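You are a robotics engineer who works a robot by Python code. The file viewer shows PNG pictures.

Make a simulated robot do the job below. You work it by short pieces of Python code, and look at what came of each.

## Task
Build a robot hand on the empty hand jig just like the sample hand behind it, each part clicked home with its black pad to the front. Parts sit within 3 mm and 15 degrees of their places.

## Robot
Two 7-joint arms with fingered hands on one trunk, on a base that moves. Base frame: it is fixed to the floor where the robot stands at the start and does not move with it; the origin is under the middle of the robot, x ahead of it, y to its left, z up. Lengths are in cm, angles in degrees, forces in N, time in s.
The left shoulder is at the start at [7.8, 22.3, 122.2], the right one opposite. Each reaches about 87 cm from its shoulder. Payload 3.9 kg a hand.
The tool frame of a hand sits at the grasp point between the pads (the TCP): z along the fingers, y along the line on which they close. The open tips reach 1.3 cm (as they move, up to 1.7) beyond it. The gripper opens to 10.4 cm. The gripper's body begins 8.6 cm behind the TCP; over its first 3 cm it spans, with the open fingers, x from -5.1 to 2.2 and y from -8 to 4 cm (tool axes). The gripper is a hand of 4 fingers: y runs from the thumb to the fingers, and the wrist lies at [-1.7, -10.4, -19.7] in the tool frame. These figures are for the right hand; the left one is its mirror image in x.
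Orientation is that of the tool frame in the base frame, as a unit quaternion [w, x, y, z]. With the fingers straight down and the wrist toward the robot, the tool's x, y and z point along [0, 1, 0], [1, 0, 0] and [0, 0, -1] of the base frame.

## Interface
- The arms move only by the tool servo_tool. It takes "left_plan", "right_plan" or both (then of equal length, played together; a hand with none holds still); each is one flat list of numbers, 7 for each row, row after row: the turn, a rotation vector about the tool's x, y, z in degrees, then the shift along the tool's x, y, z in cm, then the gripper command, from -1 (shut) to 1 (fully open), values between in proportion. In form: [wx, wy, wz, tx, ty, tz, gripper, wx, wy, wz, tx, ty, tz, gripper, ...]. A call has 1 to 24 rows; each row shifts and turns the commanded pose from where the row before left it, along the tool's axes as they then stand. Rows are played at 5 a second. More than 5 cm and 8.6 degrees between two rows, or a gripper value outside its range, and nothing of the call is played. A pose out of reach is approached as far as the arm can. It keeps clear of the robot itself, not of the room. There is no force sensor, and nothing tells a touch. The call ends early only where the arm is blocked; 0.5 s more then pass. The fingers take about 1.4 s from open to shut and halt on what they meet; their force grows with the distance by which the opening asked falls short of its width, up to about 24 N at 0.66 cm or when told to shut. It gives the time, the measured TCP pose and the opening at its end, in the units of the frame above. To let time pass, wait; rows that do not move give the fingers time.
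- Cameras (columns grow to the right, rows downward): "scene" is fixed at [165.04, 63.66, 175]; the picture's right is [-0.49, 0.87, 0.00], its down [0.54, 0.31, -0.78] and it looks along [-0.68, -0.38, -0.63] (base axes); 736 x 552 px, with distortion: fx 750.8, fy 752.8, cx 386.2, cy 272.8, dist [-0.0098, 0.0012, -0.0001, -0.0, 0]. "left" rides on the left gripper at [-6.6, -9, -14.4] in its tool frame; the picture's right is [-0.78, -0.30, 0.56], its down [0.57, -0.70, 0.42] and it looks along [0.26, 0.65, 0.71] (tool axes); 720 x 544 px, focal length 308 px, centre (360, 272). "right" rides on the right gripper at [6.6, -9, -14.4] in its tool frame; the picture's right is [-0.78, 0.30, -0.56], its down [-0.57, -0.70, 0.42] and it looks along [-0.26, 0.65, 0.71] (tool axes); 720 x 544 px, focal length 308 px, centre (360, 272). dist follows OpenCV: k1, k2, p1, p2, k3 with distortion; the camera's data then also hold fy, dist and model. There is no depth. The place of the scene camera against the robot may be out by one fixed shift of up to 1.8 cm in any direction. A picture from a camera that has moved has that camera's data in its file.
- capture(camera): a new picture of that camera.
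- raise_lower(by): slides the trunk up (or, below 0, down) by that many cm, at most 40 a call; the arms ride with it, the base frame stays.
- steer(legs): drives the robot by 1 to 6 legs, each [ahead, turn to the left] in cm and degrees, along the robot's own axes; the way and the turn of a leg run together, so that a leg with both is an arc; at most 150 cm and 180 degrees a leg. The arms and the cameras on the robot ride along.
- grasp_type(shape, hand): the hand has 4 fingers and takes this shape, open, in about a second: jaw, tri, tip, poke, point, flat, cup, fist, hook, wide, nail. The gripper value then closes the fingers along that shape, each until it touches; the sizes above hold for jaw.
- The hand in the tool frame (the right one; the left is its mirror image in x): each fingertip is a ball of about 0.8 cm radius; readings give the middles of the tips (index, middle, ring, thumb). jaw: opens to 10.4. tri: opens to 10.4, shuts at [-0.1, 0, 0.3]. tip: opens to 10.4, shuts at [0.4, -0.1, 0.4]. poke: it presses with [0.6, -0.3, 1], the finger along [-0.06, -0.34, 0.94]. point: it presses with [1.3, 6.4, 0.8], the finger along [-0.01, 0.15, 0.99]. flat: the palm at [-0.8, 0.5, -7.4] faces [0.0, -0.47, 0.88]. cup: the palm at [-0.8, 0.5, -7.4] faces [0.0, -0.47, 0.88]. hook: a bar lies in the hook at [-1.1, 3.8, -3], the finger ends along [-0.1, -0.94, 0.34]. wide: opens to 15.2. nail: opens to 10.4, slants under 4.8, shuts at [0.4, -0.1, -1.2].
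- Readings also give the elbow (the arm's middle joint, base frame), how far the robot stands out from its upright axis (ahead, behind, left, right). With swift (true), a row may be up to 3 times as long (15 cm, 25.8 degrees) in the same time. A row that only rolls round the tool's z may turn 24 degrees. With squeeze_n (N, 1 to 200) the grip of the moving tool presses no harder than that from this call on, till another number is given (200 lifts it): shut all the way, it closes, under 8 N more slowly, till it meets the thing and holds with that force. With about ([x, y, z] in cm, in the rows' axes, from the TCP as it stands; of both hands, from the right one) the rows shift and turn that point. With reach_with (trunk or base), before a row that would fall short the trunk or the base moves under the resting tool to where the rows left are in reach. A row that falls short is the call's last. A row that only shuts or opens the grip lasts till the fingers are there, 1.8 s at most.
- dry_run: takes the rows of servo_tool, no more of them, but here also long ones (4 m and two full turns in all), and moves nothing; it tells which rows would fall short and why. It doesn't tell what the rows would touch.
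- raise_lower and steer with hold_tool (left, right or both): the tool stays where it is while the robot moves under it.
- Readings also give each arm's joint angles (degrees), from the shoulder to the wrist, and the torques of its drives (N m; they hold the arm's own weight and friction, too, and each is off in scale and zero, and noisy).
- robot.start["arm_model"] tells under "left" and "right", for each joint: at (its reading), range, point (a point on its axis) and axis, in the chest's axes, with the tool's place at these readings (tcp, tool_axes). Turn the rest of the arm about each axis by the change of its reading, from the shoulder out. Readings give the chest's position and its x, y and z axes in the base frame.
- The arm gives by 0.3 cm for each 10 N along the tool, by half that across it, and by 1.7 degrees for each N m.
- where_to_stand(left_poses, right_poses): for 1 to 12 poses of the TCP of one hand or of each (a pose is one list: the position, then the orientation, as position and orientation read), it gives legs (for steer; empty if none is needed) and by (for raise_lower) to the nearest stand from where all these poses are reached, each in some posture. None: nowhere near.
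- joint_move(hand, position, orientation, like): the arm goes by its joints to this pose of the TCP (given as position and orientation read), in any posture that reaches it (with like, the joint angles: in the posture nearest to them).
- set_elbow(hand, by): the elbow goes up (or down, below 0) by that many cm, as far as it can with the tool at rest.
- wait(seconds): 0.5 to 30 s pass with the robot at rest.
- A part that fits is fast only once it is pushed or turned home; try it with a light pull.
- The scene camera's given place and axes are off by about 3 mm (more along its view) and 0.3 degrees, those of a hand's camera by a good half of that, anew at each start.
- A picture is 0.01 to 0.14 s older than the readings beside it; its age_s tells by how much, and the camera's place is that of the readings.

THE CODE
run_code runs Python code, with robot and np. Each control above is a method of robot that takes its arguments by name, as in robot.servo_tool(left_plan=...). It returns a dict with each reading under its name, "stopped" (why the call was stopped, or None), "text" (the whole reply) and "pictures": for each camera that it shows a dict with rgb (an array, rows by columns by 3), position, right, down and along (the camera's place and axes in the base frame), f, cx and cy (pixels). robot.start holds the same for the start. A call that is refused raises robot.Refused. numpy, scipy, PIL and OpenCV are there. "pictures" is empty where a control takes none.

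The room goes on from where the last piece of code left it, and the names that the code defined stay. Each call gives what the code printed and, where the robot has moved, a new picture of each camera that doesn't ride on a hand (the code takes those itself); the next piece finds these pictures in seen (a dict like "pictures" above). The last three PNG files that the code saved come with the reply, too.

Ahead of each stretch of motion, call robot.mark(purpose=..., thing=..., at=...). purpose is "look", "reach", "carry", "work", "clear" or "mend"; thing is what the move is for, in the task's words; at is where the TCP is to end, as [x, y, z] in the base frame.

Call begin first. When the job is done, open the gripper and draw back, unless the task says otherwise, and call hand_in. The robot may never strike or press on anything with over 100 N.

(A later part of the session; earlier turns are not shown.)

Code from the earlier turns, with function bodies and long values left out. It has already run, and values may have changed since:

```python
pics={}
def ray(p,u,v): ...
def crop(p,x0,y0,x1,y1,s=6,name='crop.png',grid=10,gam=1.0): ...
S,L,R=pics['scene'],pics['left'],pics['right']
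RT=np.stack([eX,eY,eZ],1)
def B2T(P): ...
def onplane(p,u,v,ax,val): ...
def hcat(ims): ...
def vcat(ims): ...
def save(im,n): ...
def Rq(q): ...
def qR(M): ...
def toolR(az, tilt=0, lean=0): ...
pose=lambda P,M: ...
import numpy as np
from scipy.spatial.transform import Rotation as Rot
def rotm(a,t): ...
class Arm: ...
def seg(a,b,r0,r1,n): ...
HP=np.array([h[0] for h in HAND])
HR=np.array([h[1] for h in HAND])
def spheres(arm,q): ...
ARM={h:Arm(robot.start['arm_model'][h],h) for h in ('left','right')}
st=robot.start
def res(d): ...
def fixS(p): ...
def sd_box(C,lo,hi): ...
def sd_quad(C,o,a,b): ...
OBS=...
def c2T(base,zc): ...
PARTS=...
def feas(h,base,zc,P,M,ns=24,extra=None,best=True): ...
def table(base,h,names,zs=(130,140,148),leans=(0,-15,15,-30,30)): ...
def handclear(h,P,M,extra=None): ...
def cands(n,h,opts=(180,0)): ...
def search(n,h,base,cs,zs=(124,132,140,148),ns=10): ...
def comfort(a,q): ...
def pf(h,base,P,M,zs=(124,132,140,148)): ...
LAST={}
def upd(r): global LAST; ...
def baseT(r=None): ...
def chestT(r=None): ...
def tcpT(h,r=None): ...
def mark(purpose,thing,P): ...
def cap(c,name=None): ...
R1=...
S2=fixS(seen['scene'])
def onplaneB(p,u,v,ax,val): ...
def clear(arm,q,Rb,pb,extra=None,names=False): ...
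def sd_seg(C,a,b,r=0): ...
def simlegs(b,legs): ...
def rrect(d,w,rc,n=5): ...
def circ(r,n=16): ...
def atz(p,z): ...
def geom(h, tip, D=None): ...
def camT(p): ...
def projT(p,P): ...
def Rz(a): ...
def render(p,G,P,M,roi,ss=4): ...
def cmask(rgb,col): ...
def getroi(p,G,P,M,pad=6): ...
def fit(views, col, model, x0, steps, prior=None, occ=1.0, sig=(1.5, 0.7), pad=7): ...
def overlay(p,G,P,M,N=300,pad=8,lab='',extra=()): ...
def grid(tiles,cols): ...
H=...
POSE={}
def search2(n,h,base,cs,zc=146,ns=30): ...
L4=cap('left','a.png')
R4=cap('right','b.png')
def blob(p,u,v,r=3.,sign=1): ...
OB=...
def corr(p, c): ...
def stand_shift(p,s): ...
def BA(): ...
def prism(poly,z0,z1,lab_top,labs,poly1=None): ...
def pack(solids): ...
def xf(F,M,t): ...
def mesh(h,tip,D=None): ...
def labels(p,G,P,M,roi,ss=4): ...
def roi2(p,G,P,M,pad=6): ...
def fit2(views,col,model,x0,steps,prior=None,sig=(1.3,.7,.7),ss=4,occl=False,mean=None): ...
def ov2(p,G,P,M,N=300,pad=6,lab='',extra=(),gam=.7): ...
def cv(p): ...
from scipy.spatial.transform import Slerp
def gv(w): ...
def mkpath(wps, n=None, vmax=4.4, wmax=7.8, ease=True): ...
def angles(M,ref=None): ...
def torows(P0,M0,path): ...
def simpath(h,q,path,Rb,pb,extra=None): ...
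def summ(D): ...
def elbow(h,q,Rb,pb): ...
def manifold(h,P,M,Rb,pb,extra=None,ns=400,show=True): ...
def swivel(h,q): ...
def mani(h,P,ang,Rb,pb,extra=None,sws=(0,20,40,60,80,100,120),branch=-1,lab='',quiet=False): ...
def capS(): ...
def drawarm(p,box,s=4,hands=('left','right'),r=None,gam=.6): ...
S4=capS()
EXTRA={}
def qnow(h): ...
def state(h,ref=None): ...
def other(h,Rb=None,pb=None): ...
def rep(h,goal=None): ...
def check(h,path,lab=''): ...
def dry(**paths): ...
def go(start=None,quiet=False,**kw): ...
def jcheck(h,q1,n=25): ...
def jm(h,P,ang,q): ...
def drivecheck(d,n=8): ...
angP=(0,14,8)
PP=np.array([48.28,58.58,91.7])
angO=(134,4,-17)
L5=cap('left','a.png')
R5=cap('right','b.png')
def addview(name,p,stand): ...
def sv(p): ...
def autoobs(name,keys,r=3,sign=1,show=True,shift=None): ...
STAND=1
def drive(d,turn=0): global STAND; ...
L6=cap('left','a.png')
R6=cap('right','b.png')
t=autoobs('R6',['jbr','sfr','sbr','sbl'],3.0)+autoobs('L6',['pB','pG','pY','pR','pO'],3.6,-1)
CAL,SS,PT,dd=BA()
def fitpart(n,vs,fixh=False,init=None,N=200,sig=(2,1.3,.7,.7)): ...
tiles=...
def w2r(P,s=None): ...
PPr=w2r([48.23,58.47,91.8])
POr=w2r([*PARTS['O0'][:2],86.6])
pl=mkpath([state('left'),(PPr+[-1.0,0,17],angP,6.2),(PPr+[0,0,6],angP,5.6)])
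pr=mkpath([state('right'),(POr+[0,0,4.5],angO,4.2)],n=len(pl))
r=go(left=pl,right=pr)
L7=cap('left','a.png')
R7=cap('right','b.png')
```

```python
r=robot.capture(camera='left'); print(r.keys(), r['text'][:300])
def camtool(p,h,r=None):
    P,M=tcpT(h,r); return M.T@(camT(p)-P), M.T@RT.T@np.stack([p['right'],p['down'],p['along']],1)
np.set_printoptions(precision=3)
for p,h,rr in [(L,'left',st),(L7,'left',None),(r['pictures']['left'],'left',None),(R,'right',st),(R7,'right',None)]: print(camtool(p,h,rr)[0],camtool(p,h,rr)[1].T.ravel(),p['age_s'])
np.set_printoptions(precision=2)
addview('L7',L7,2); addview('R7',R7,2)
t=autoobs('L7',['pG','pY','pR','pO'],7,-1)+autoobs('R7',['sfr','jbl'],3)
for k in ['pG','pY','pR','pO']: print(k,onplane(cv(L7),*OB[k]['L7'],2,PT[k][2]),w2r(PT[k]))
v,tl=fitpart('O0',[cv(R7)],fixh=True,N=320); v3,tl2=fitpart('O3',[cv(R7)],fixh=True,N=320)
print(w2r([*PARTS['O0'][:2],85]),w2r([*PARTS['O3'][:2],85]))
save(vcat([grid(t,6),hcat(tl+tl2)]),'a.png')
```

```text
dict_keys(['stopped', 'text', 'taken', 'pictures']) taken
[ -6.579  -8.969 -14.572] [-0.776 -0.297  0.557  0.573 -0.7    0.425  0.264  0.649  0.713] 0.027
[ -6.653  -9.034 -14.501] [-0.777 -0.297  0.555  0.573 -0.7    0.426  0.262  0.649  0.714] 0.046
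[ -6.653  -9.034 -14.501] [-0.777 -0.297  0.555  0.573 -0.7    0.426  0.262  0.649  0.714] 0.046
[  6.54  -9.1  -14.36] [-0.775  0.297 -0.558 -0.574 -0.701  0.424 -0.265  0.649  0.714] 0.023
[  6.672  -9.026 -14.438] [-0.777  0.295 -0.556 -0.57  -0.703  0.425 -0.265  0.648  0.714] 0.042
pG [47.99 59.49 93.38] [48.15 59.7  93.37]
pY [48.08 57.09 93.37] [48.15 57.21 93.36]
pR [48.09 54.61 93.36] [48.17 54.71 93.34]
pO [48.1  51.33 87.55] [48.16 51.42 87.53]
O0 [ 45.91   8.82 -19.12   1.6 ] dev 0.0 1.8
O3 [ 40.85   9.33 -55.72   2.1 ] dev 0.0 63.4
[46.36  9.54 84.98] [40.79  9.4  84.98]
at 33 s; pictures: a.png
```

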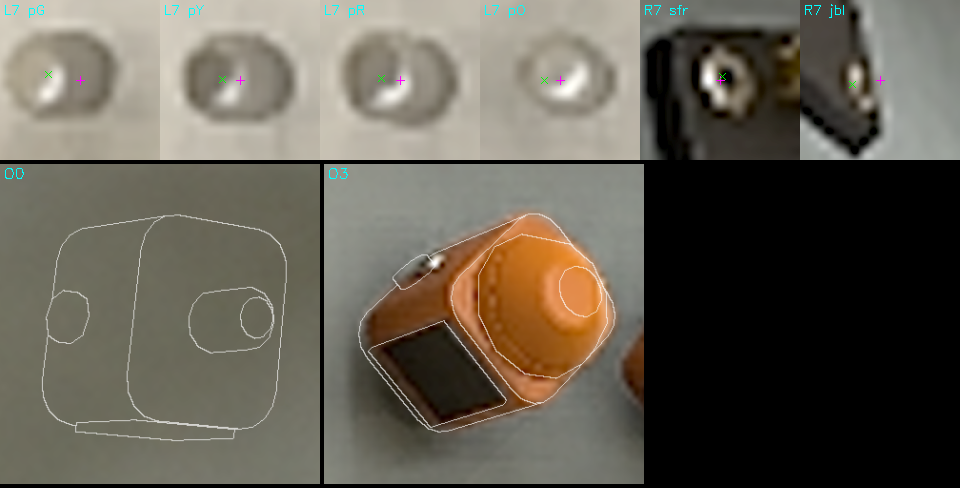

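```python
del OB['jbl']['R7']
for k in ['pG','pY','pR','pO']: OB[k].pop('L7')
print(projT(cv(R7),[46.36,9.54,87]),onplane(cv(R7),336,268,2,87.1))
R7b=cap('right'); print(np.abs(R7b['rgb'].astype(int)-R7['rgb']).mean())
a=crop(R7b,240,200,420,400,4,'x.png',gam=.6); b=crop(R6,170,260,350,400,4,'x.png',gam=.6); save(hcat([a,b]),'a.png')
print(LAST['text'])
```

```text
[309.79 340.02] [41.61 13.2  87.1 ]
3.985546875
t: 33.2
left_position: [95.38, 0.06, 98.14]
left_orientation: [-0.133, 0.972, 0.191, 0.046]
left_gripper_width: 5.63
left_shape: jaw
left_fingertips: [[-1.05, 3.51, 0.39], [1.16, 3.55, 0.41], [3.28, 3.6, 0.0], [0.03, -3.77, 0.24]]
left_joint angles: [52.7, 59.3, -95.5, 108.3, 29.8, -59.3, 87.6]
left_joint torques: [12.29, 6.31, 8.74, 3.42, -1.03, -0.23, 0.12]
left_elbow: [110.07, 28.34, 137.97]
right_position: [49.24, -15.75, 91.29]
right_orientation: [0.138, 0.215, 0.965, -0.064]
right_gripper_width: 4.19
right_shape: tri
right_fingertips: [[0.88, 2.89, 0.42], [-1.11, 2.9, 0.35], [-2.95, -0.68, -5.38], [-0.06, -2.98, 0.34]]
right_joint angles: [20.1, 33.6, -20.9, 66.6, 74.9, -88.6, -137.2]
right_joint torques: [12.78, 10.35, 3.75, 2.92, -0.07, -0.09, -0.09]
right_elbow: [32.63, 9.19, 124.15]
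left joints allow a turn about the tool's z of: [50.0, -110.0]
right joints allow a turn about the tool's z of: [140.0, -200.0]
trunk travel left (down, up): [-91.2, 2.8]
robot x, y, heading: [60.72, 40.39, -70.9]
stands out: [57.1, 24.4, 50.4, 45.7]
chest position: [60.76, 40.27, 146.04]
chest axes: [[0.3247, -0.9458, -0.0002], [0.9458, 0.3247, 0.0], [0.0, -0.0002, 1.0]]
at 33 s; pictures: x.png, a.png
```

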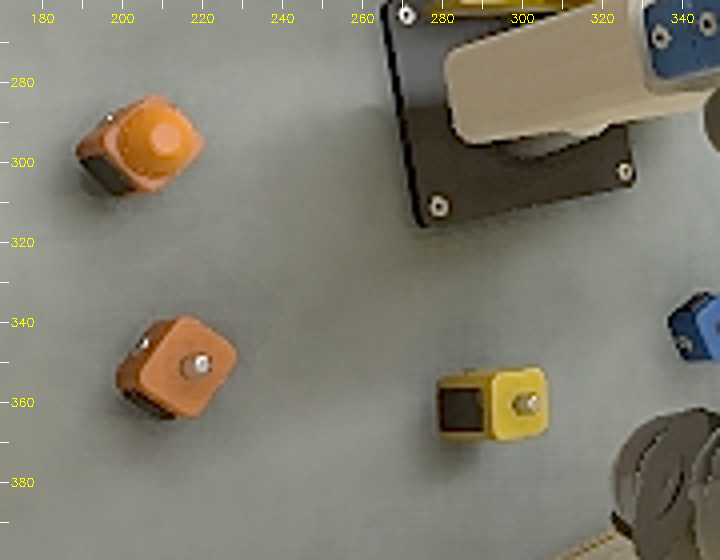

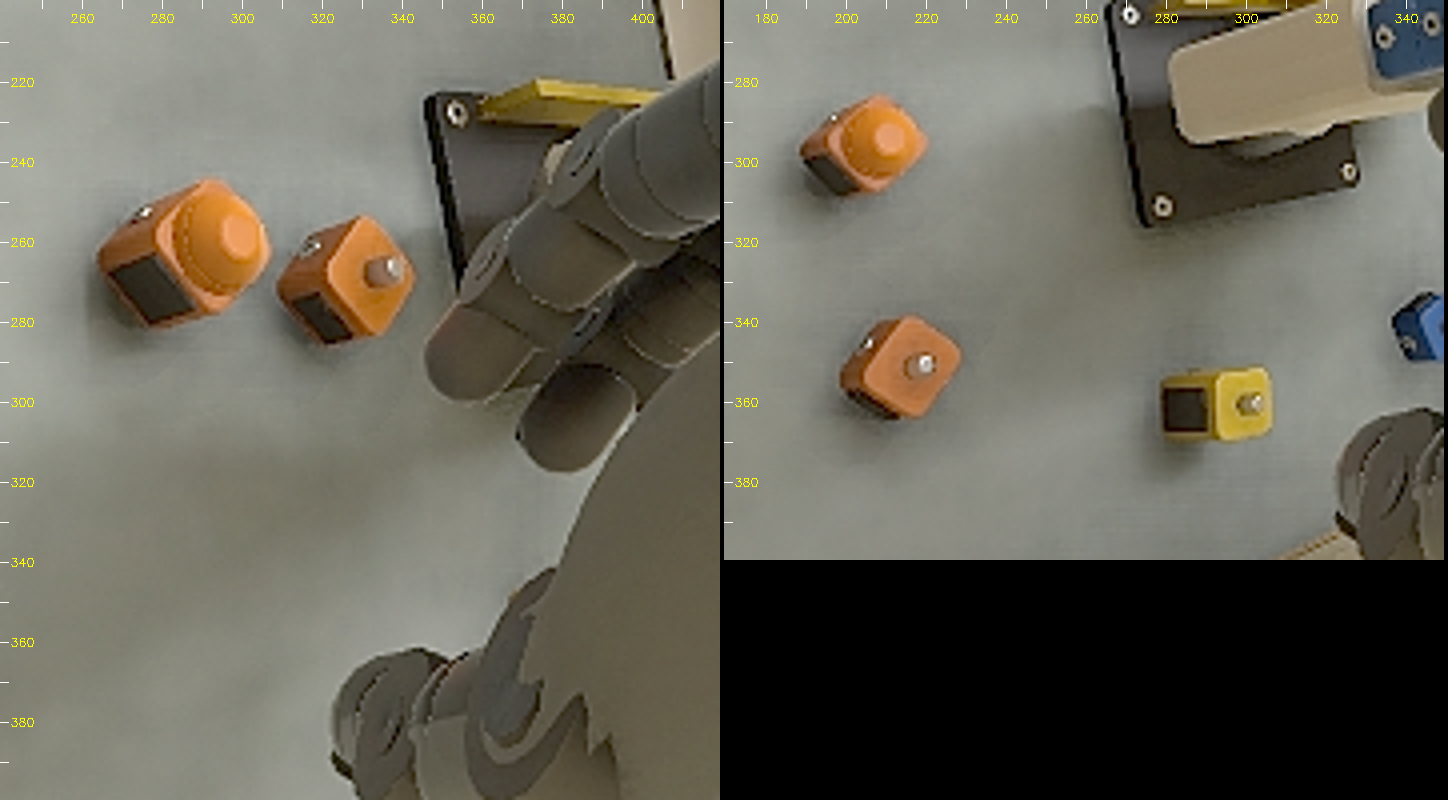

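```python
v,tl=fitpart('O0',[cv(R7)],fixh=True,N=320,init=(41.6,13.2,-46))
def ontool(p,h,u,v,x,r=None):
    P,M=tcpT(h,r); o,d=ray(p,u,v); o=M.T@(B2T(o)-P); d=M.T@(d@RT); return o+d*(x-o[0])/d[0]
print('index DIP,PIP at 4.2',ontool(cv(R7),'right',360,264,1.7),ontool(cv(R7),'right',387,238,1.9),'tip',ontool(cv(R7),'right',357.5,288.5,.88))
print('open',ontool(cv(R),'right',371,245,2.0,st),ontool(cv(R),'right',388,233,2.1,st))
print('thumb joints',ontool(cv(R7),'right',337,380,.8),ontool(cv(R7),'right',368,377,1.0))
S7=capS(); a=crop(S7,195,190,300,320,8,'x.png',gam=.55)
save(hcat([tl[0],a]),'a.png')
print([ontool(S7,'left',u,v,x).round(1) for u,v,x in [(216,268,4.2),(215,289,4.1),(228,303,3.3)]])
```

```text
O0 [ 41.52  13.32 -49.65   1.6 ] dev 0.0 36.1
index DIP,PIP at 4.2 [ 1.7   4.38 -0.3 ] [ 1.9   4.45 -3.41] tip [0.88 3.24 0.53]
open [ 2.    4.66 -1.88] [ 2.1   4.08 -3.93]
thumb joints [ 0.8 -3.6 -1.3] [ 1.   -4.16 -4.42]
[array([ 4.2,  3.2, -7.4]), array([ 4.1,  4.7, -3.8]), array([ 3.3,  3.9, -0.6])]
at 33 s; pictures: x.png, a.png
```

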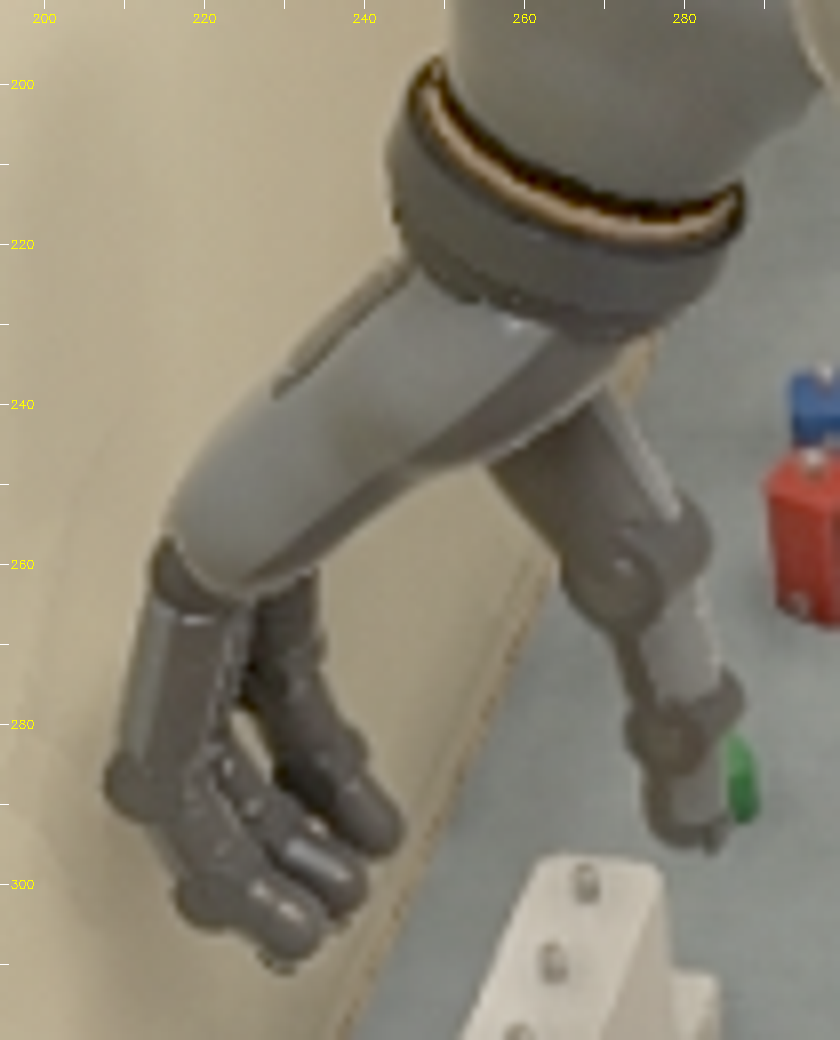

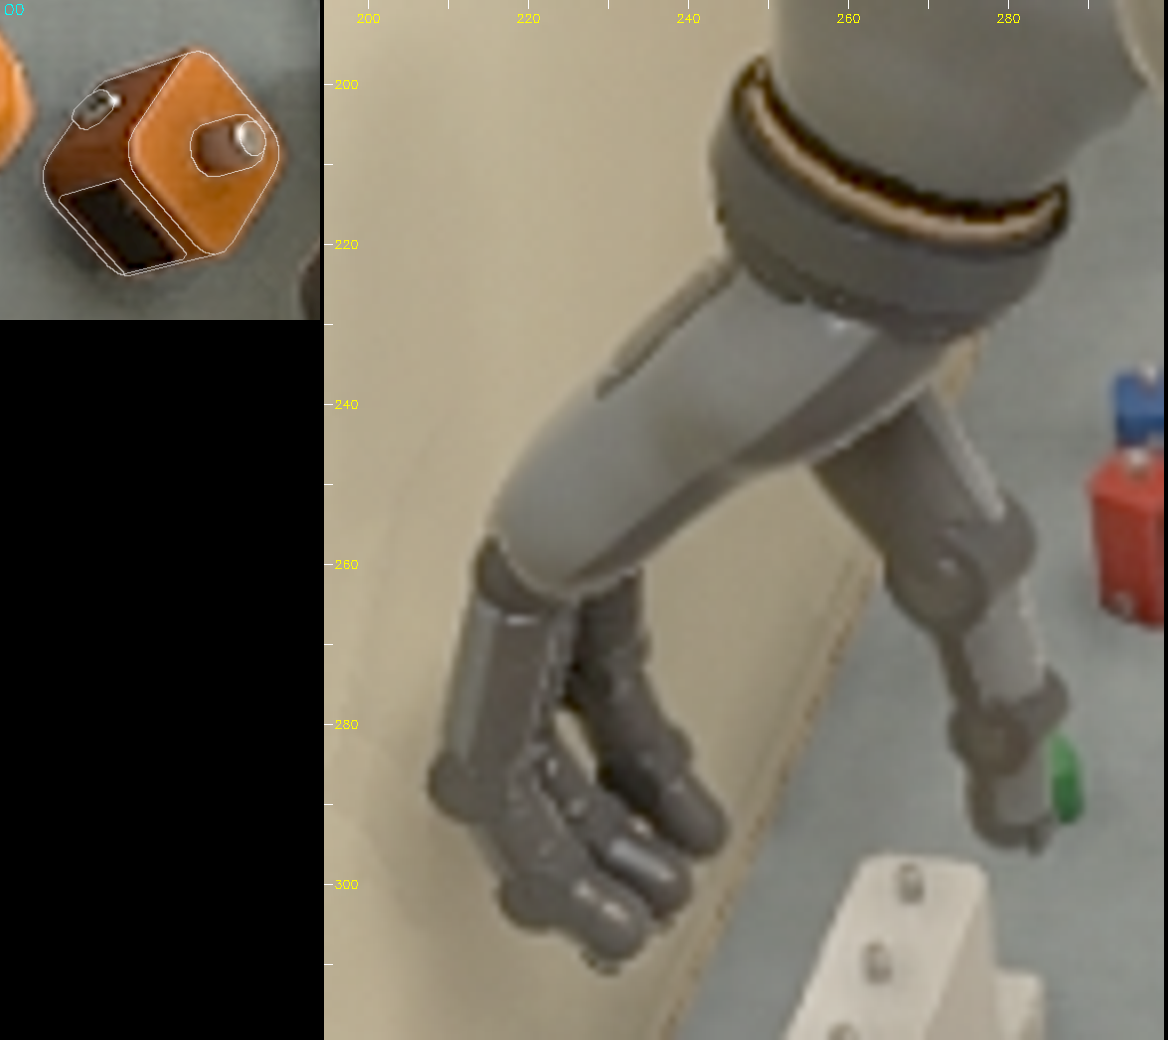

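```python
src7=r'''
def fingers(w,shape='tri'):
    t=w/2+.8; out=[]
    def fing(xt,xm,ex):
        tip=[xt,t,.4]; dip=[xt+(xm-xt)*.2,t+1.25-.09*w+ex*.5,-.9-.06*w]; pip=[xt+(xm-xt)*.5,3.3+.28*w+ex,-3.4-.06*w]; mcp=[xm,3,-7.8]
        return seg(tip,dip,.82,.95,3)+seg(dip,pip,.95,1.05,4)[1:]+seg(pip,mcp,1.05,1.2,5)[1:]
    def curled(x): return seg([x,3,-7.8],[x,1.8,-3.2],1.2,1.05,5)+seg([x,1.8,-3.2],[x,-.7,-3.4],1.05,.95,3)+seg([x,-.7,-3.4],[x,-.7,-5.3],.95,.8,3)
    out+=fing(.7+.045*w,1.2,0)
    out+=fing(-1.1,-1.1,.5) if shape!='tip' else curled(-1.1)
    out+=fing(-3-.05*w,-3.6,0) if shape=='jaw' else curled(-3.2)
    ip=[0,-(t+.45),-1.6]; mc=[0,-(2.9+.2*w),-4.6]
    out+=seg([0,-t,.33],ip,.85,1.05,3)+seg(ip,mc,1.05,1.4,4)[1:]+seg(mc,[0,-2.5,-8.5],1.4,2.0,4)[1:]
    return np.array([o[0] for o in out]),np.array([o[1] for o in out])
def sd_rbox(C,c,half,yaw=0,r=.35):
    d=(C-np.array(c,float))@Rz(yaw); q=np.abs(d)-(np.array(half)-r)
    return np.linalg.norm(np.maximum(q,0),axis=-1)+np.minimum(q.max(-1),0)-r
def sd_part(C,x,y,yaw,h,z0=85,tip=False):
    return np.minimum(sd_rbox(C,[x,y,z0+h/2],[1.05,.92,h/2+1e-3],yaw,.3),sd_seg(C,[x,y,z0+h-.3],[x,y,z0+h+(.1 if tip else .45)],.75 if tip else .3))
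def sd_hand(C,c,tops,palm=True):
    x,y=c; D=[sd_rbox(C,[x,y,92.3],[1.5,5,4],0,.4),sd_rbox(C,[x,y+6.3,89.4],[1.25,1.95,1.1],0,.2)]
    for k,dy,z0 in (('R',3.75,96.3),('Y',1.25,96.3),('G',-1.25,96.3),('B',-3.75,96.3),('O',7.05,90.5)):
        h=tops[k]; D.append(sd_part(C,x,y+dy,0,h,z0) if h>0 else sd_seg(C,[x,y+dy,z0],[x,y+dy,z0+.45],.3))
    return np.min(D,0)
SAMP=(40.8,21.96)
OBS['sample']=lambda C:np.minimum(sd_hand(C,SAMP,dict(R=10.2,Y=11.1,G=10.5,B=9.1,O=7.8)),np.minimum(sd_box(C,[37.3,17.5,85],[44.4,26.5,85.6]),sd_box(C,[37.6,18.8,85],[38.2,25.2,87.4])))
PLACED=set()
def loose(skip=()):
    def f(C): return np.min([sd_part(C,*PARTS[n][:3],H[n],85,n[1]=='3') for n in PARTS if n!='P' and n not in PLACED and n not in skip]+[sd_seg(C,[32.7,9.1,85],[32.7,9.1,85.4],1.3),sd_rbox(C,[37.9,79.4,86.2],[4.2,4.9,1.2],18,.3)]+([] if 'P' in PLACED or 'P' in skip else [sd_rbox(C,[48.2,58.5,89.3],[1.5,5,4.3]),sd_rbox(C,[48.2,52,86.4],[1.25,1.9,1.4])]),0)
    return f
def hclear(h,P,M,w,shape='tri',skip=(),extra=None):
    m=np.array([ARM[h].m,1,1]); fp,fr=fingers(w,shape); k=len(HP)-6
    hp=np.vstack([fp,HP[:14],HP[18:k],[[-1.68,-10.45,-19.65]]])*m; r=np.r_[fr,HR[:14],HR[18:k],4.3]
    C=np.array(P)+hp@M.T
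    return {k:float((f(C)-r).min()) for k,f in {**OBS,'loose':loose(skip),**EXTRA,**(extra or {})}.items()}
def pclear(h,path,shape='tri',skip=(),start=None,thr=2.5):
    pts=([start] if start else [])+list(path); Ds=[]
    for a,b in zip(pts[:-1],pts[1:]):
        sl=Slerp([0,1],Rot.from_matrix([a[1],b[1]]))
        for t in (.25,.5,.75,1): Ds.append(hclear(h,a[0]+(b[0]-a[0])*t,sl(t).as_matrix(),a[2]+(b[2]-a[2])*t,shape,skip))
    return {k:round(min(D[k] for D in Ds),2) for k in Ds[0] if min(D[k] for D in Ds)<thr}
def graspP(h,c,ang,zc,xo=-.1):
    # TCP such that the middle between the pads (tool [xo,0,.37]) lies on the part's axis at height zc
    M=toolR(*ang); return np.array([c[0],c[1],zc])-M@np.array([xo*ARM[h].m,0.02,.37])
def tipz(h,P,ang,w=2.1):
    fp=np.array([[.78,w/2+.8,.4],[-1.1,w/2+.8,.38],[0,-w/2-.8,.33]])*[ARM[h].m,1,1]; return (P+fp@toolR(*ang).T)[:,2]
'''
open('mot3.py','w').write(src7); exec(src7)
PARTS['O0']=(41.52,13.32,-49.6,86.2)
for da in (0,8):
 for tl_ in (0,-5,-10):
  for ln in (-10,-17,-25):
    ang=(130.4+da,tl_,ln); P=graspP('right',PARTS['O0'],ang,86.1); P[2]+=85.92-tipz('right',P,ang,3.2).min(); D=hclear('right',P,toolR(*ang),3.2,skip=['O0'])
    print(ang,(tipz('right',P,ang)-85).round(2),{k:round(v,1) for k,v in D.items() if v<2.5 and k!='table'})
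```

```text
(130.4, 0, -10) [0.92 1.27 1.12] {'sample': -1.6, 'loose': 0.8}
(130.4, 0, -17) [0.92 1.49 1.21] {'sample': -0.9, 'loose': 0.6}
(130.4, 0, -25) [0.92 1.73 1.31] {'sample': -0.1, 'loose': 0.4}
(130.4, -5, -10) [1.08 1.43 0.97] {'sample': -1.0, 'loose': 0.8}
(130.4, -5, -17) [0.98 1.55 0.97] {'sample': -0.3, 'loose': 0.6}
(130.4, -5, -25) [0.88 1.69 0.98] {'sample': 0.1, 'loose': 0.4}
(130.4, -10, -10) [1.44 1.79 1.01] {'sample': -0.4, 'loose': 0.9}
(130.4, -10, -17) [1.33 1.9  1.01] {'sample': -0.0, 'loose': 0.7}
(130.4, -10, -25) [1.2  2.01 1.01] {'sample': 0.2, 'loose': 0.5}
(138.4, 0, -10) [0.92 1.27 1.12] {'sample': -1.5, 'loose': 1.2}
(138.4, 0, -17) [0.92 1.49 1.21] {'sample': -0.7, 'loose': 1.0}
(138.4, 0, -25) [0.92 1.73 1.31] {'sample': 0.3, 'loose': 0.8}
(138.4, -5, -10) [1.08 1.43 0.97] {'sample': -1.0, 'loose': 1.2}
(138.4, -5, -17) [0.98 1.55 0.97] {'sample': -0.1, 'loose': 1.0}
(138.4, -5, -25) [0.88 1.69 0.98] {'sample': 0.5, 'loose': 0.8}
(138.4, -10, -10) [1.44 1.79 1.01] {'wall': 1.6, 'sample': -0.5, 'loose': 1.3}
(138.4, -10, -17) [1.33 1.9  1.01] {'sample': 0.3, 'loose': 1.1}
(138.4, -10, -25) [1.2  2.01 1.01] {'sample': 0.6, 'loose': 0.9}
at 33 s; pictures: none, as the robot has not moved
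```

```python
for da in (0,5):
 for tl_ in (0,-4):
  for ln in (-25,-32,-40):
    ang=(130.4+da,tl_,ln); P=graspP('right',PARTS['O0'],ang,86.05,xo=.4); D=hclear('right',P,toolR(*ang),3.4,'tip',skip=['O0'])
    print(ang,{k:round(v,1) for k,v in D.items() if v<2.5})
PPr=np.array([48.1,58.37,91.6])
pl=mkpath([state('left'),(PPr,angP,5.2)],vmax=2.5); check('left',pl); print(pclear('left',pl,'jaw',skip=['P']))
fp=np.array([[-.85,2.3,.4],[1.1,2.3,.4],[3.1,2.3,0],[0,-2.3,.3]]); print(PPr+fp@toolR(*angP).T)
```

```text
(130.4, 0, -25) {'table': 0.0, 'sample': -0.3, 'loose': 0.8}
(130.4, 0, -32) {'table': -0.0, 'sample': 0.5, 'loose': 0.5}
(130.4, 0, -40) {'table': -0.1, 'sample': 0.9, 'loose': 0.1}
(130.4, -4, -25) {'table': 0.2, 'sample': 0.2, 'loose': 0.8}
(130.4, -4, -32) {'table': 0.1, 'sample': 0.7, 'loose': 0.5}
(130.4, -4, -40) {'table': 0.0, 'sample': 1.2, 'loose': 0.1}
(135.4, 0, -25) {'table': 0.0, 'sample': -0.2, 'loose': 1.0}
(135.4, 0, -32) {'table': -0.0, 'sample': 0.5, 'loose': 0.7}
(135.4, 0, -40) {'table': -0.1, 'sample': 1.0, 'loose': 0.3}
(135.4, -4, -25) {'table': 0.2, 'sample': 0.3, 'loose': 1.1}
(135.4, -4, -32) {'table': 0.1, 'sample': 0.7, 'loose': 0.8}
(135.4, -4, -40) {'table': 0.0, 'sample': 1.2, 'loose': 0.4}
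 left 4 rows; ik err 0.01 comfort 38.0 end q [ 48.  52. -97.  96.  25. -54.  90.] sw 96.0 {'wall': 2.0, 'card': 2.4}
{'wall': 1.35}
[[50.23 57.66 90.55]
 [50.23 59.59 90.82]
 [50.33 61.52 91.48]
 [45.8  58.33 91.86]]
at 33 s; pictures: none, as the robot has not moved
```

```python
mark('reach','palm',PPr)
r=go(left=pl)
L8=cap('left')
P,M=tcpT('left')
r=go(left=[(P,M,0)]); print(r['left_fingertips'])
L9=cap('left'); S9=capS()
a=crop(L8,280,200,560,460,3,'x.png',grid=20,gam=.8); b=crop(L9,280,200,560,460,3,'x.png',grid=20,gam=.8); c=crop(S9,205,215,345,385,5,'x.png',gam=.7)
save(hcat([a,b]),'a.png'); save(c,'b.png')
```

```text
left P[47.92 58.51 91.5 ] ang[-0.  14.   7.9] w5.24 sw96 q[ 48.  52. -98.  97.  24. -54.  90.] zc146.0 {'wall': 2.4, 'card': 2.1} err[-0.18  0.14 -0.1 ] [-0.1 -0.  -0. ]
left P[47.88 58.5  91.5 ] ang[-0.  14.   7.9] w2.43 sw96 q[ 48.  52. -98.  97.  24. -54.  90.] zc146.0 {'wall': 2.4, 'card': 2.1} err[-0.04 -0.01  0.  ] [0. 0. 0.]
[[-0.93, 1.97, 0.36], [1.07, 2.04, 0.37], [3.05, 1.86, 0.11], [-0.03, -2.05, 0.29]]
at 36 s; pictures: scene, x.png, a.png, b.png
```

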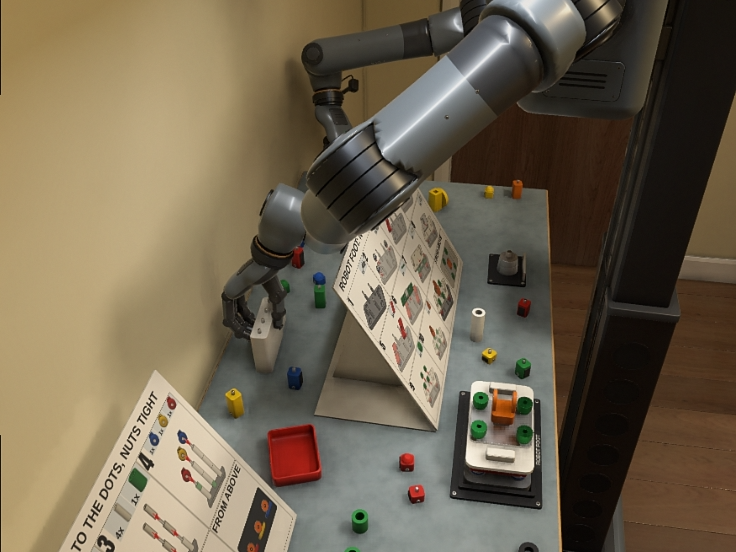

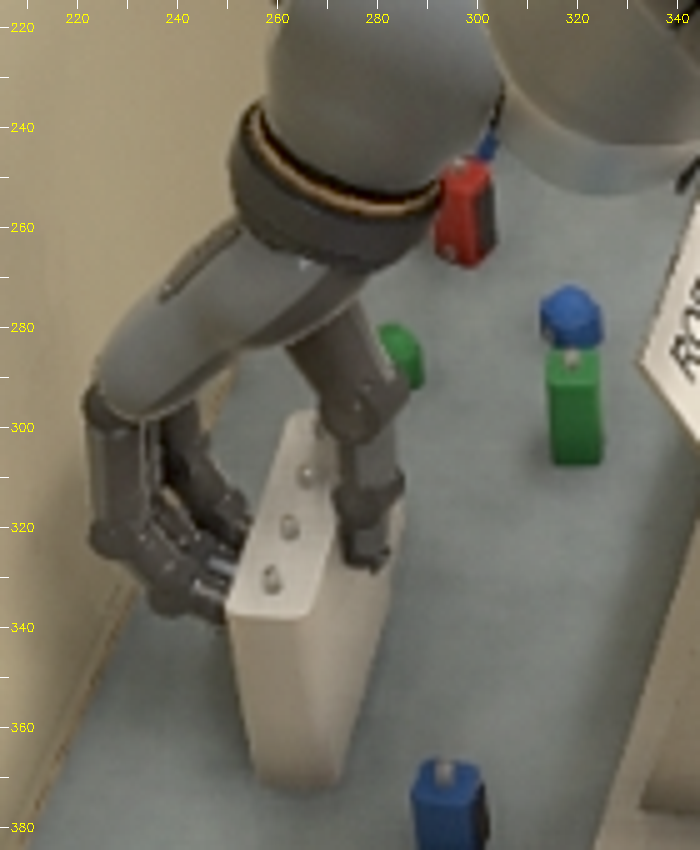

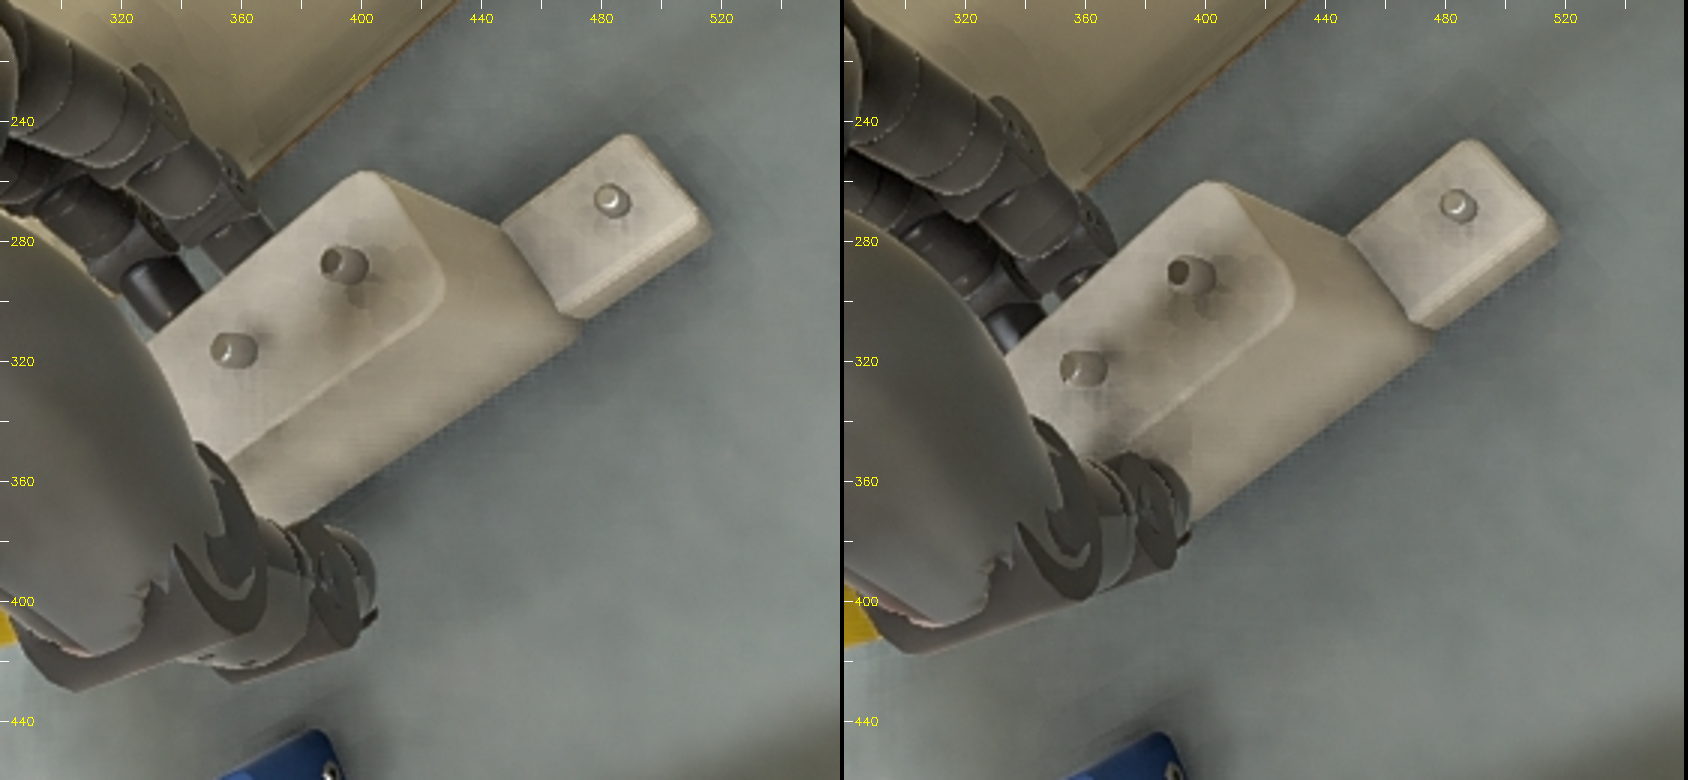

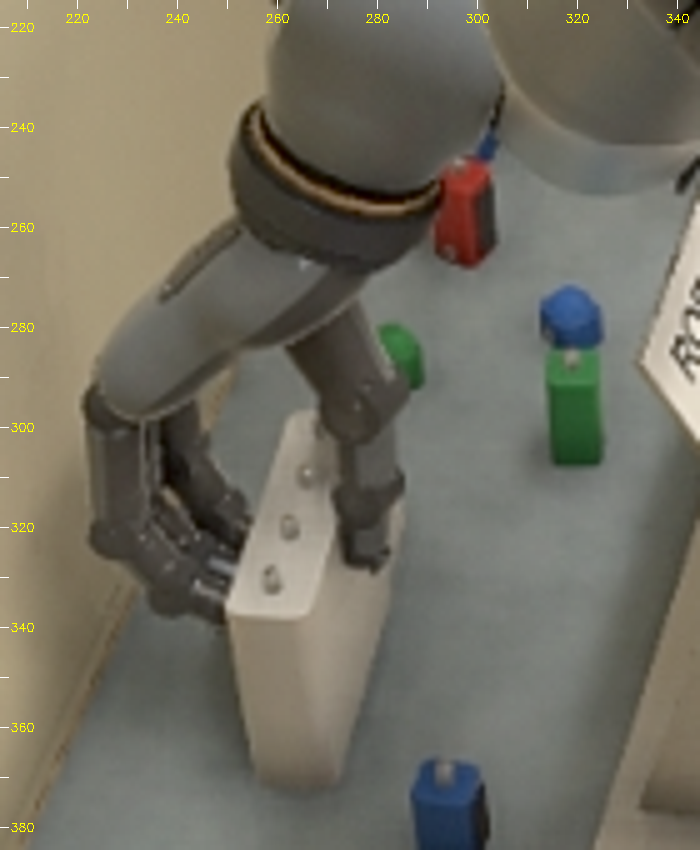

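```python
a=crop(S7,290,170,400,300,6,'x.png',gam=.7); b=crop(S9,290,170,400,300,6,'x.png',gam=.7)
c=crop(S7,300,380,450,440,4,'x.png'); d=crop(S9,300,380,450,440,4,'x.png')
e=crop(S7,440,230,480,290,5,'x.png',grid=5); f=crop(S9,440,230,480,290,5,'x.png',grid=5)
save(vcat([hcat([a,b]),hcat([c,d]),hcat([e,f])]),'a.png')
R9=cap('right'); save(hcat([crop(R7,600,20,720,260,4,'x.png',gam=.6),crop(R9,600,20,720,260,4,'x.png',gam=.6),drawarm(S9,(215,130,400,300),4,hands=('left',))]),'b.png')
Rb,pb=chestT(); t,M_,P_,A_=ARM['left'].fk(qnow('left')); print('j points',P_@Rb.T+pb,'axes',A_@Rb.T)
```

```text
j points [[  5.9   55.94 145.99]
 [  7.7   62.63 146.63]
 [ 13.22  68.56 143.53]
 [ 27.01  80.46 134.22]
 [ 31.5   74.39 125.81]
 [ 42.49  57.3  113.07]
 [ 44.64  58.   108.05]] axes [[-0.04 -0.95 -0.3 ]
 [ 0.66 -0.25  0.71]
 [-0.64 -0.68  0.36]
 [-0.71  0.34 -0.62]
 [-0.23  0.72  0.65]
 [-0.92  0.06 -0.39]
 [-0.39 -0.13  0.91]]
at 36 s; pictures: a.png, x.png, b.png
```

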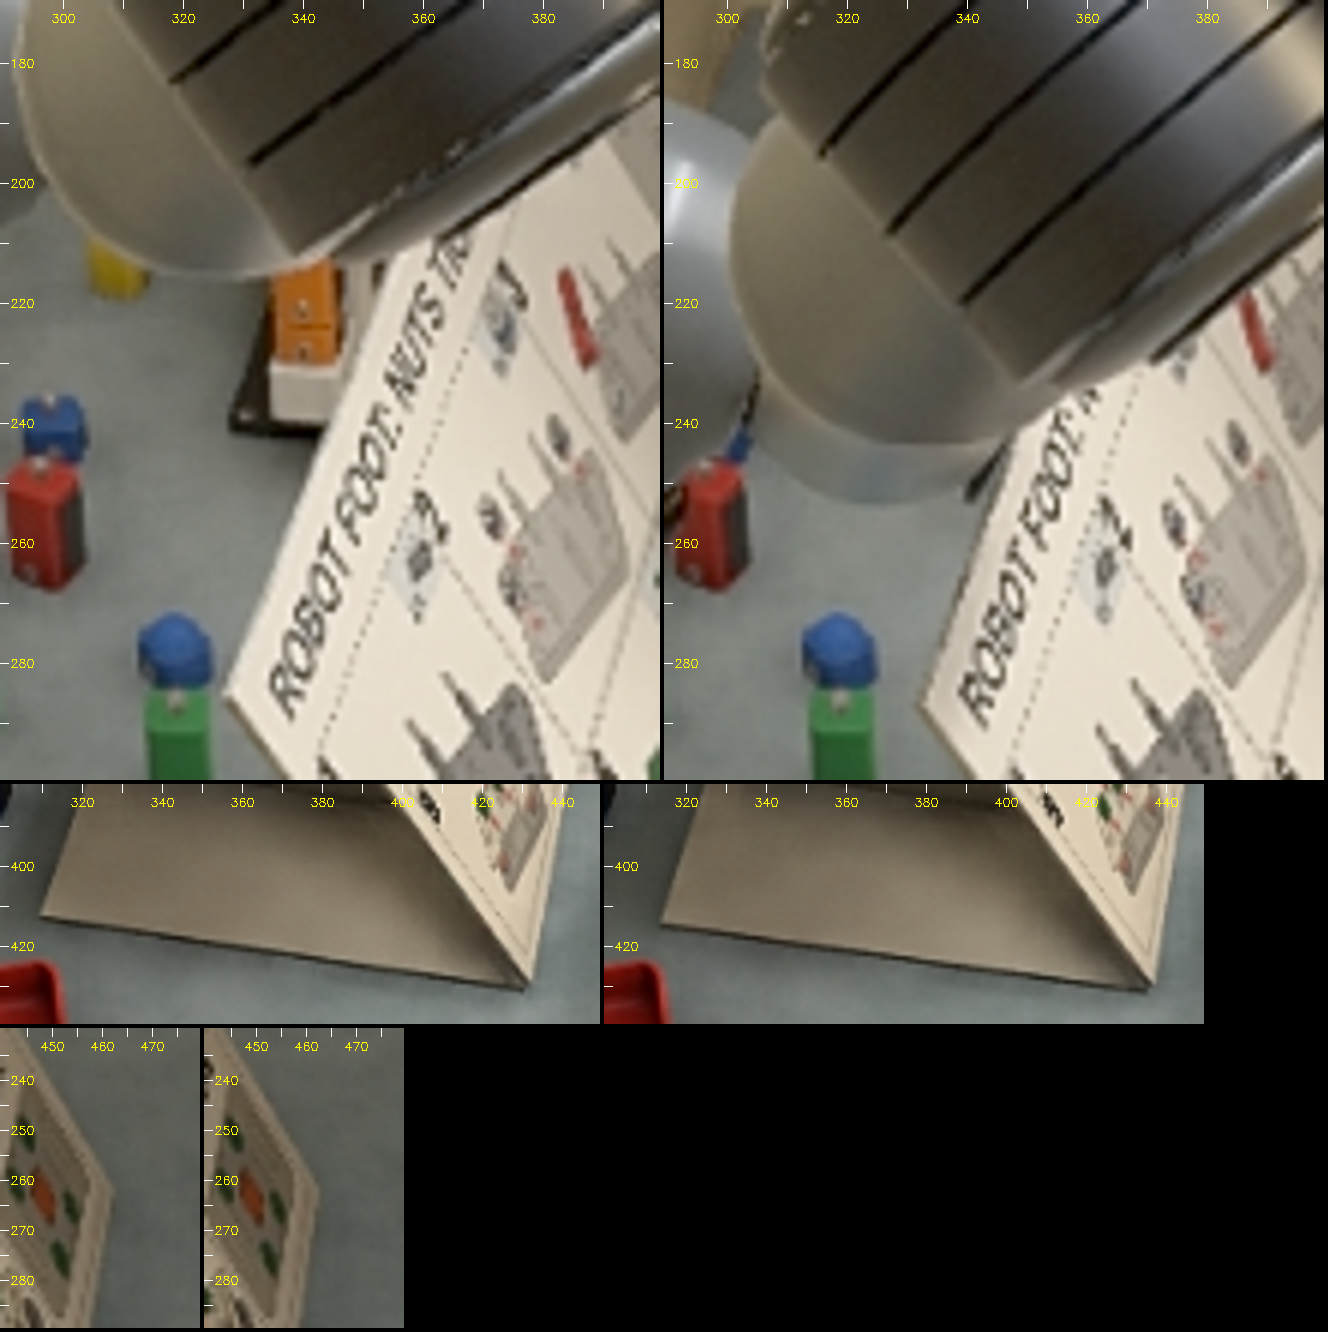

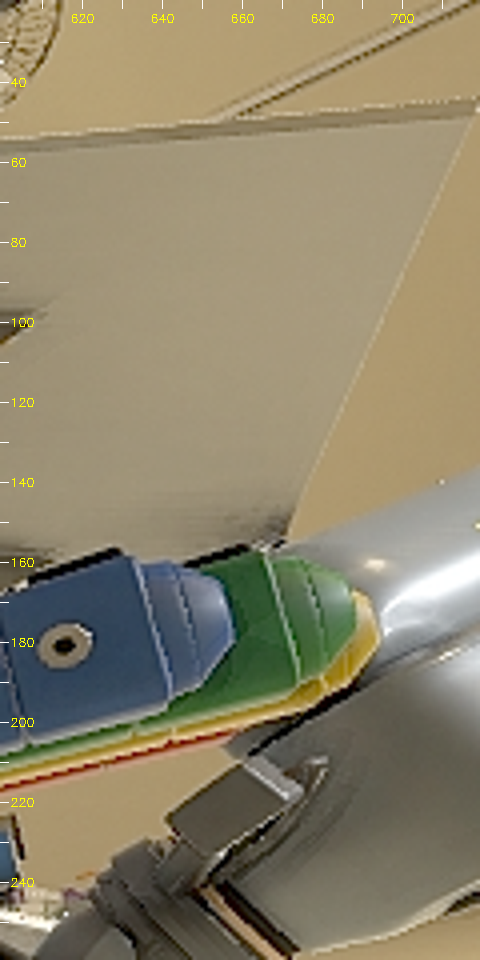

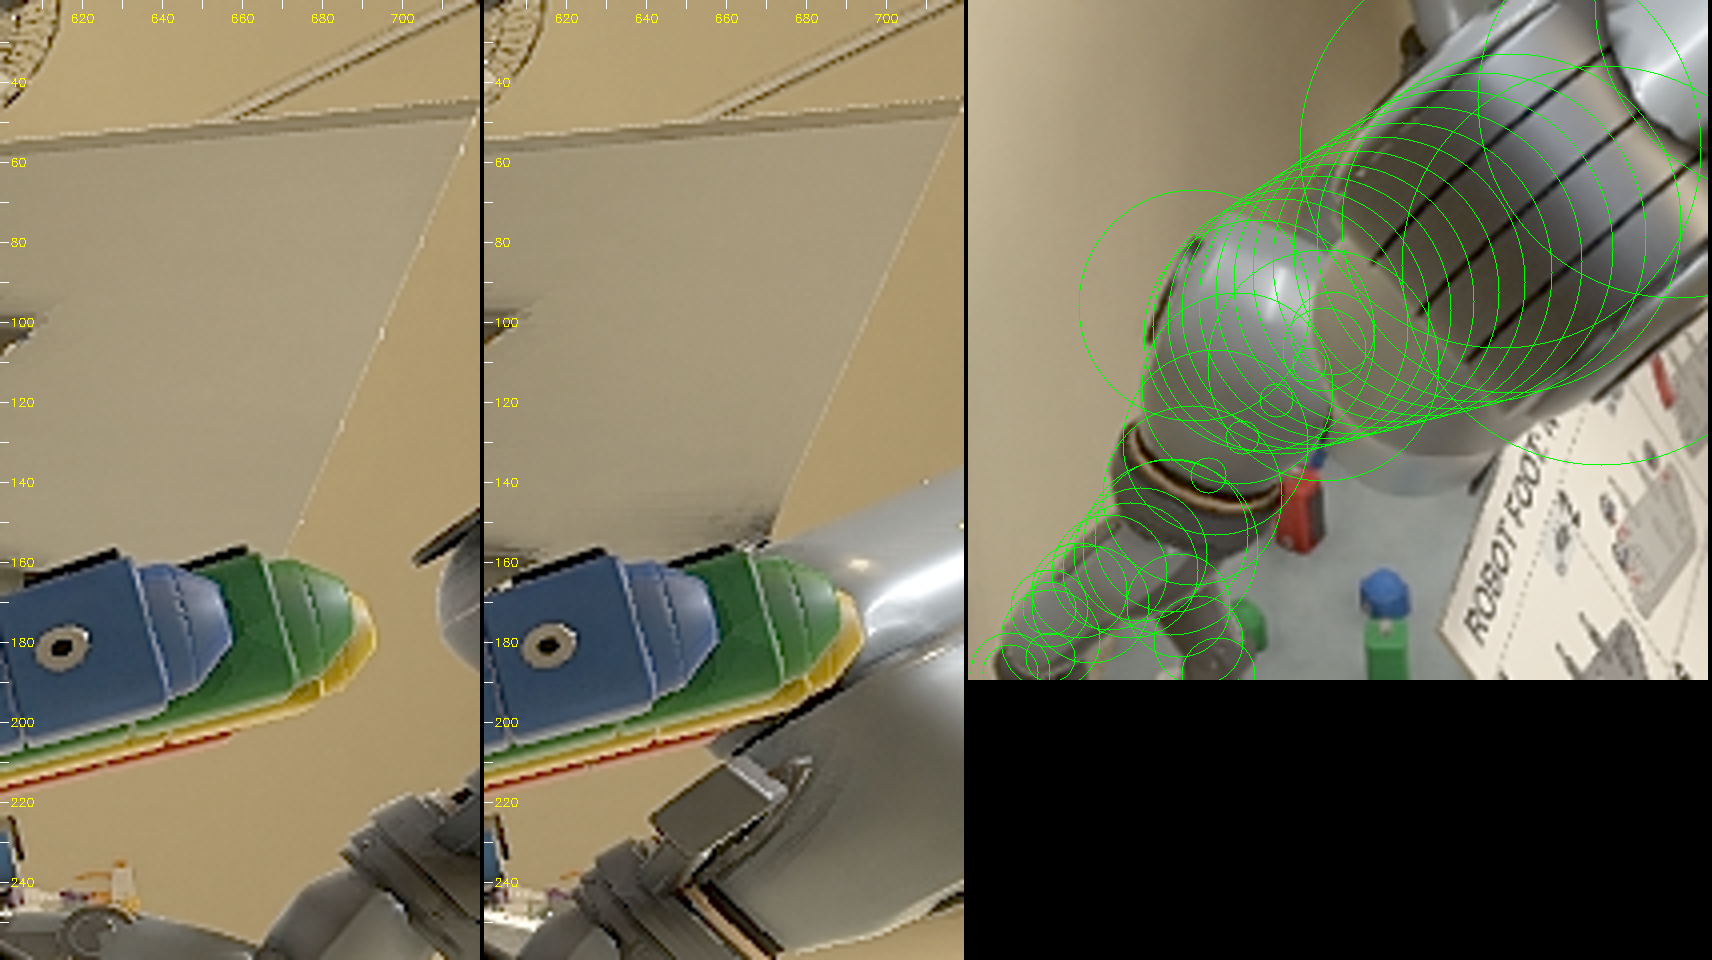

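```python
src8=r'''
def spheres(arm,q):
    t,R,P,A=arm.fk(q)
    hp=HP*np.array([arm.m,1,1])
    C=[t[...,None,:]+hp@np.swapaxes(R,-1,-2)]; r=list(HR)
    W=P[...,5,:];E=P[...,3,:];Sh=P[...,1,:];P4=P[...,4,:];a5=A[...,4,:]
    F=P4+a5*((W-P4)*a5).sum(-1,keepdims=True); u=(F-W)/np.linalg.norm(F-W,axis=-1,keepdims=True)
    L=[W+u*k for k in (-.3,2,4,6.4)]; r+=[4.3]*4
    for k in np.linspace(.1,1.1,11): L.append(F*(1-k)+P4*k); r.append(4.1 if k<.9 else 4.6)
    L.append((P4+E)/2); r.append(4.9)
    L+=[E+A[...,3,:]*k for k in (-2,2)]; r+=[5.3]*2
    a3=A[...,2,:]; U=P[...,2,:]+a3*((E-P[...,2,:])*a3).sum(-1,keepdims=True)
    for k in np.linspace(.15,1,7): L.append(U*(1-k)+Sh*k); r.append(5.0)
    return np.concatenate(C+[np.stack(L,-2)],-2),np.array(r)
'''
open('kin3.py','w').write(src8); exec(src8)
print('card corners now',onplane(S9,332,287.5,2,111.7),onplane(S9,436.5,431.3,2,85),onplane(S9,314.5,414,2,85),'before',onplane(S7,326.5,286,2,111.7),onplane(S7,431.5,431,2,85),onplane(S7,309.5,412.5,2,85))
def setcard(dx0=0,dx1=-.8):
    OBS['card']=lambda C:sd_quad(C,[17.1+dx0,29.7,85],[1.75+dx1-dx0,41.9,0],[15.1,-.63,26.7])
    OBS['strut']=lambda C:np.minimum(sd_seg(C,[35.8+dx0*.8+dx1*.2,37.5,85],[29.5+dx0*.8+dx1*.2,37.5,106],.3),sd_seg(C,[36.8+dx0*.2+dx1*.8,62.6,85],[30.5+dx0*.2+dx1*.8,62.6,106],.3))
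setcard(); rep('left'); rep('right')
save(vcat([drawarm(cv(S2|{'rgb':pics['scene']['rgb']}),(270,0,640,200),4,r=st),hcat([drawarm(S4,(330,0,640,300),2.4,r=S4['read'],hands=('left',)),drawarm(S9,(215,0,515,300),2.4)])]),'a.png')
```

```text
card corners now [ 32.95  71.42 111.7 ] [18.01 71.46 85.  ] [37.18 70.79 85.  ] before [ 33.73  71.22 111.7 ] [18.77 71.52 85.  ] [38.02 70.6  85.  ]
left P[47.88 58.5  91.5 ] ang[-0.  14.   7.9] w2.43 sw96 q[ 48.  52. -98.  97.  24. -54.  90.] zc146.0 {'wall': 2.4, 'card': -0.9, 'strut': 4.9}
right P[46.24  9.69 91.25] ang[134.2   3.8 -17.1] w4.19 sw48 q[  20.   34.  -21.   67.   75.  -89. -137.] zc146.0 {'wall': 2.9, 'sample': 2.3}
at 36 s; pictures: a.png
```

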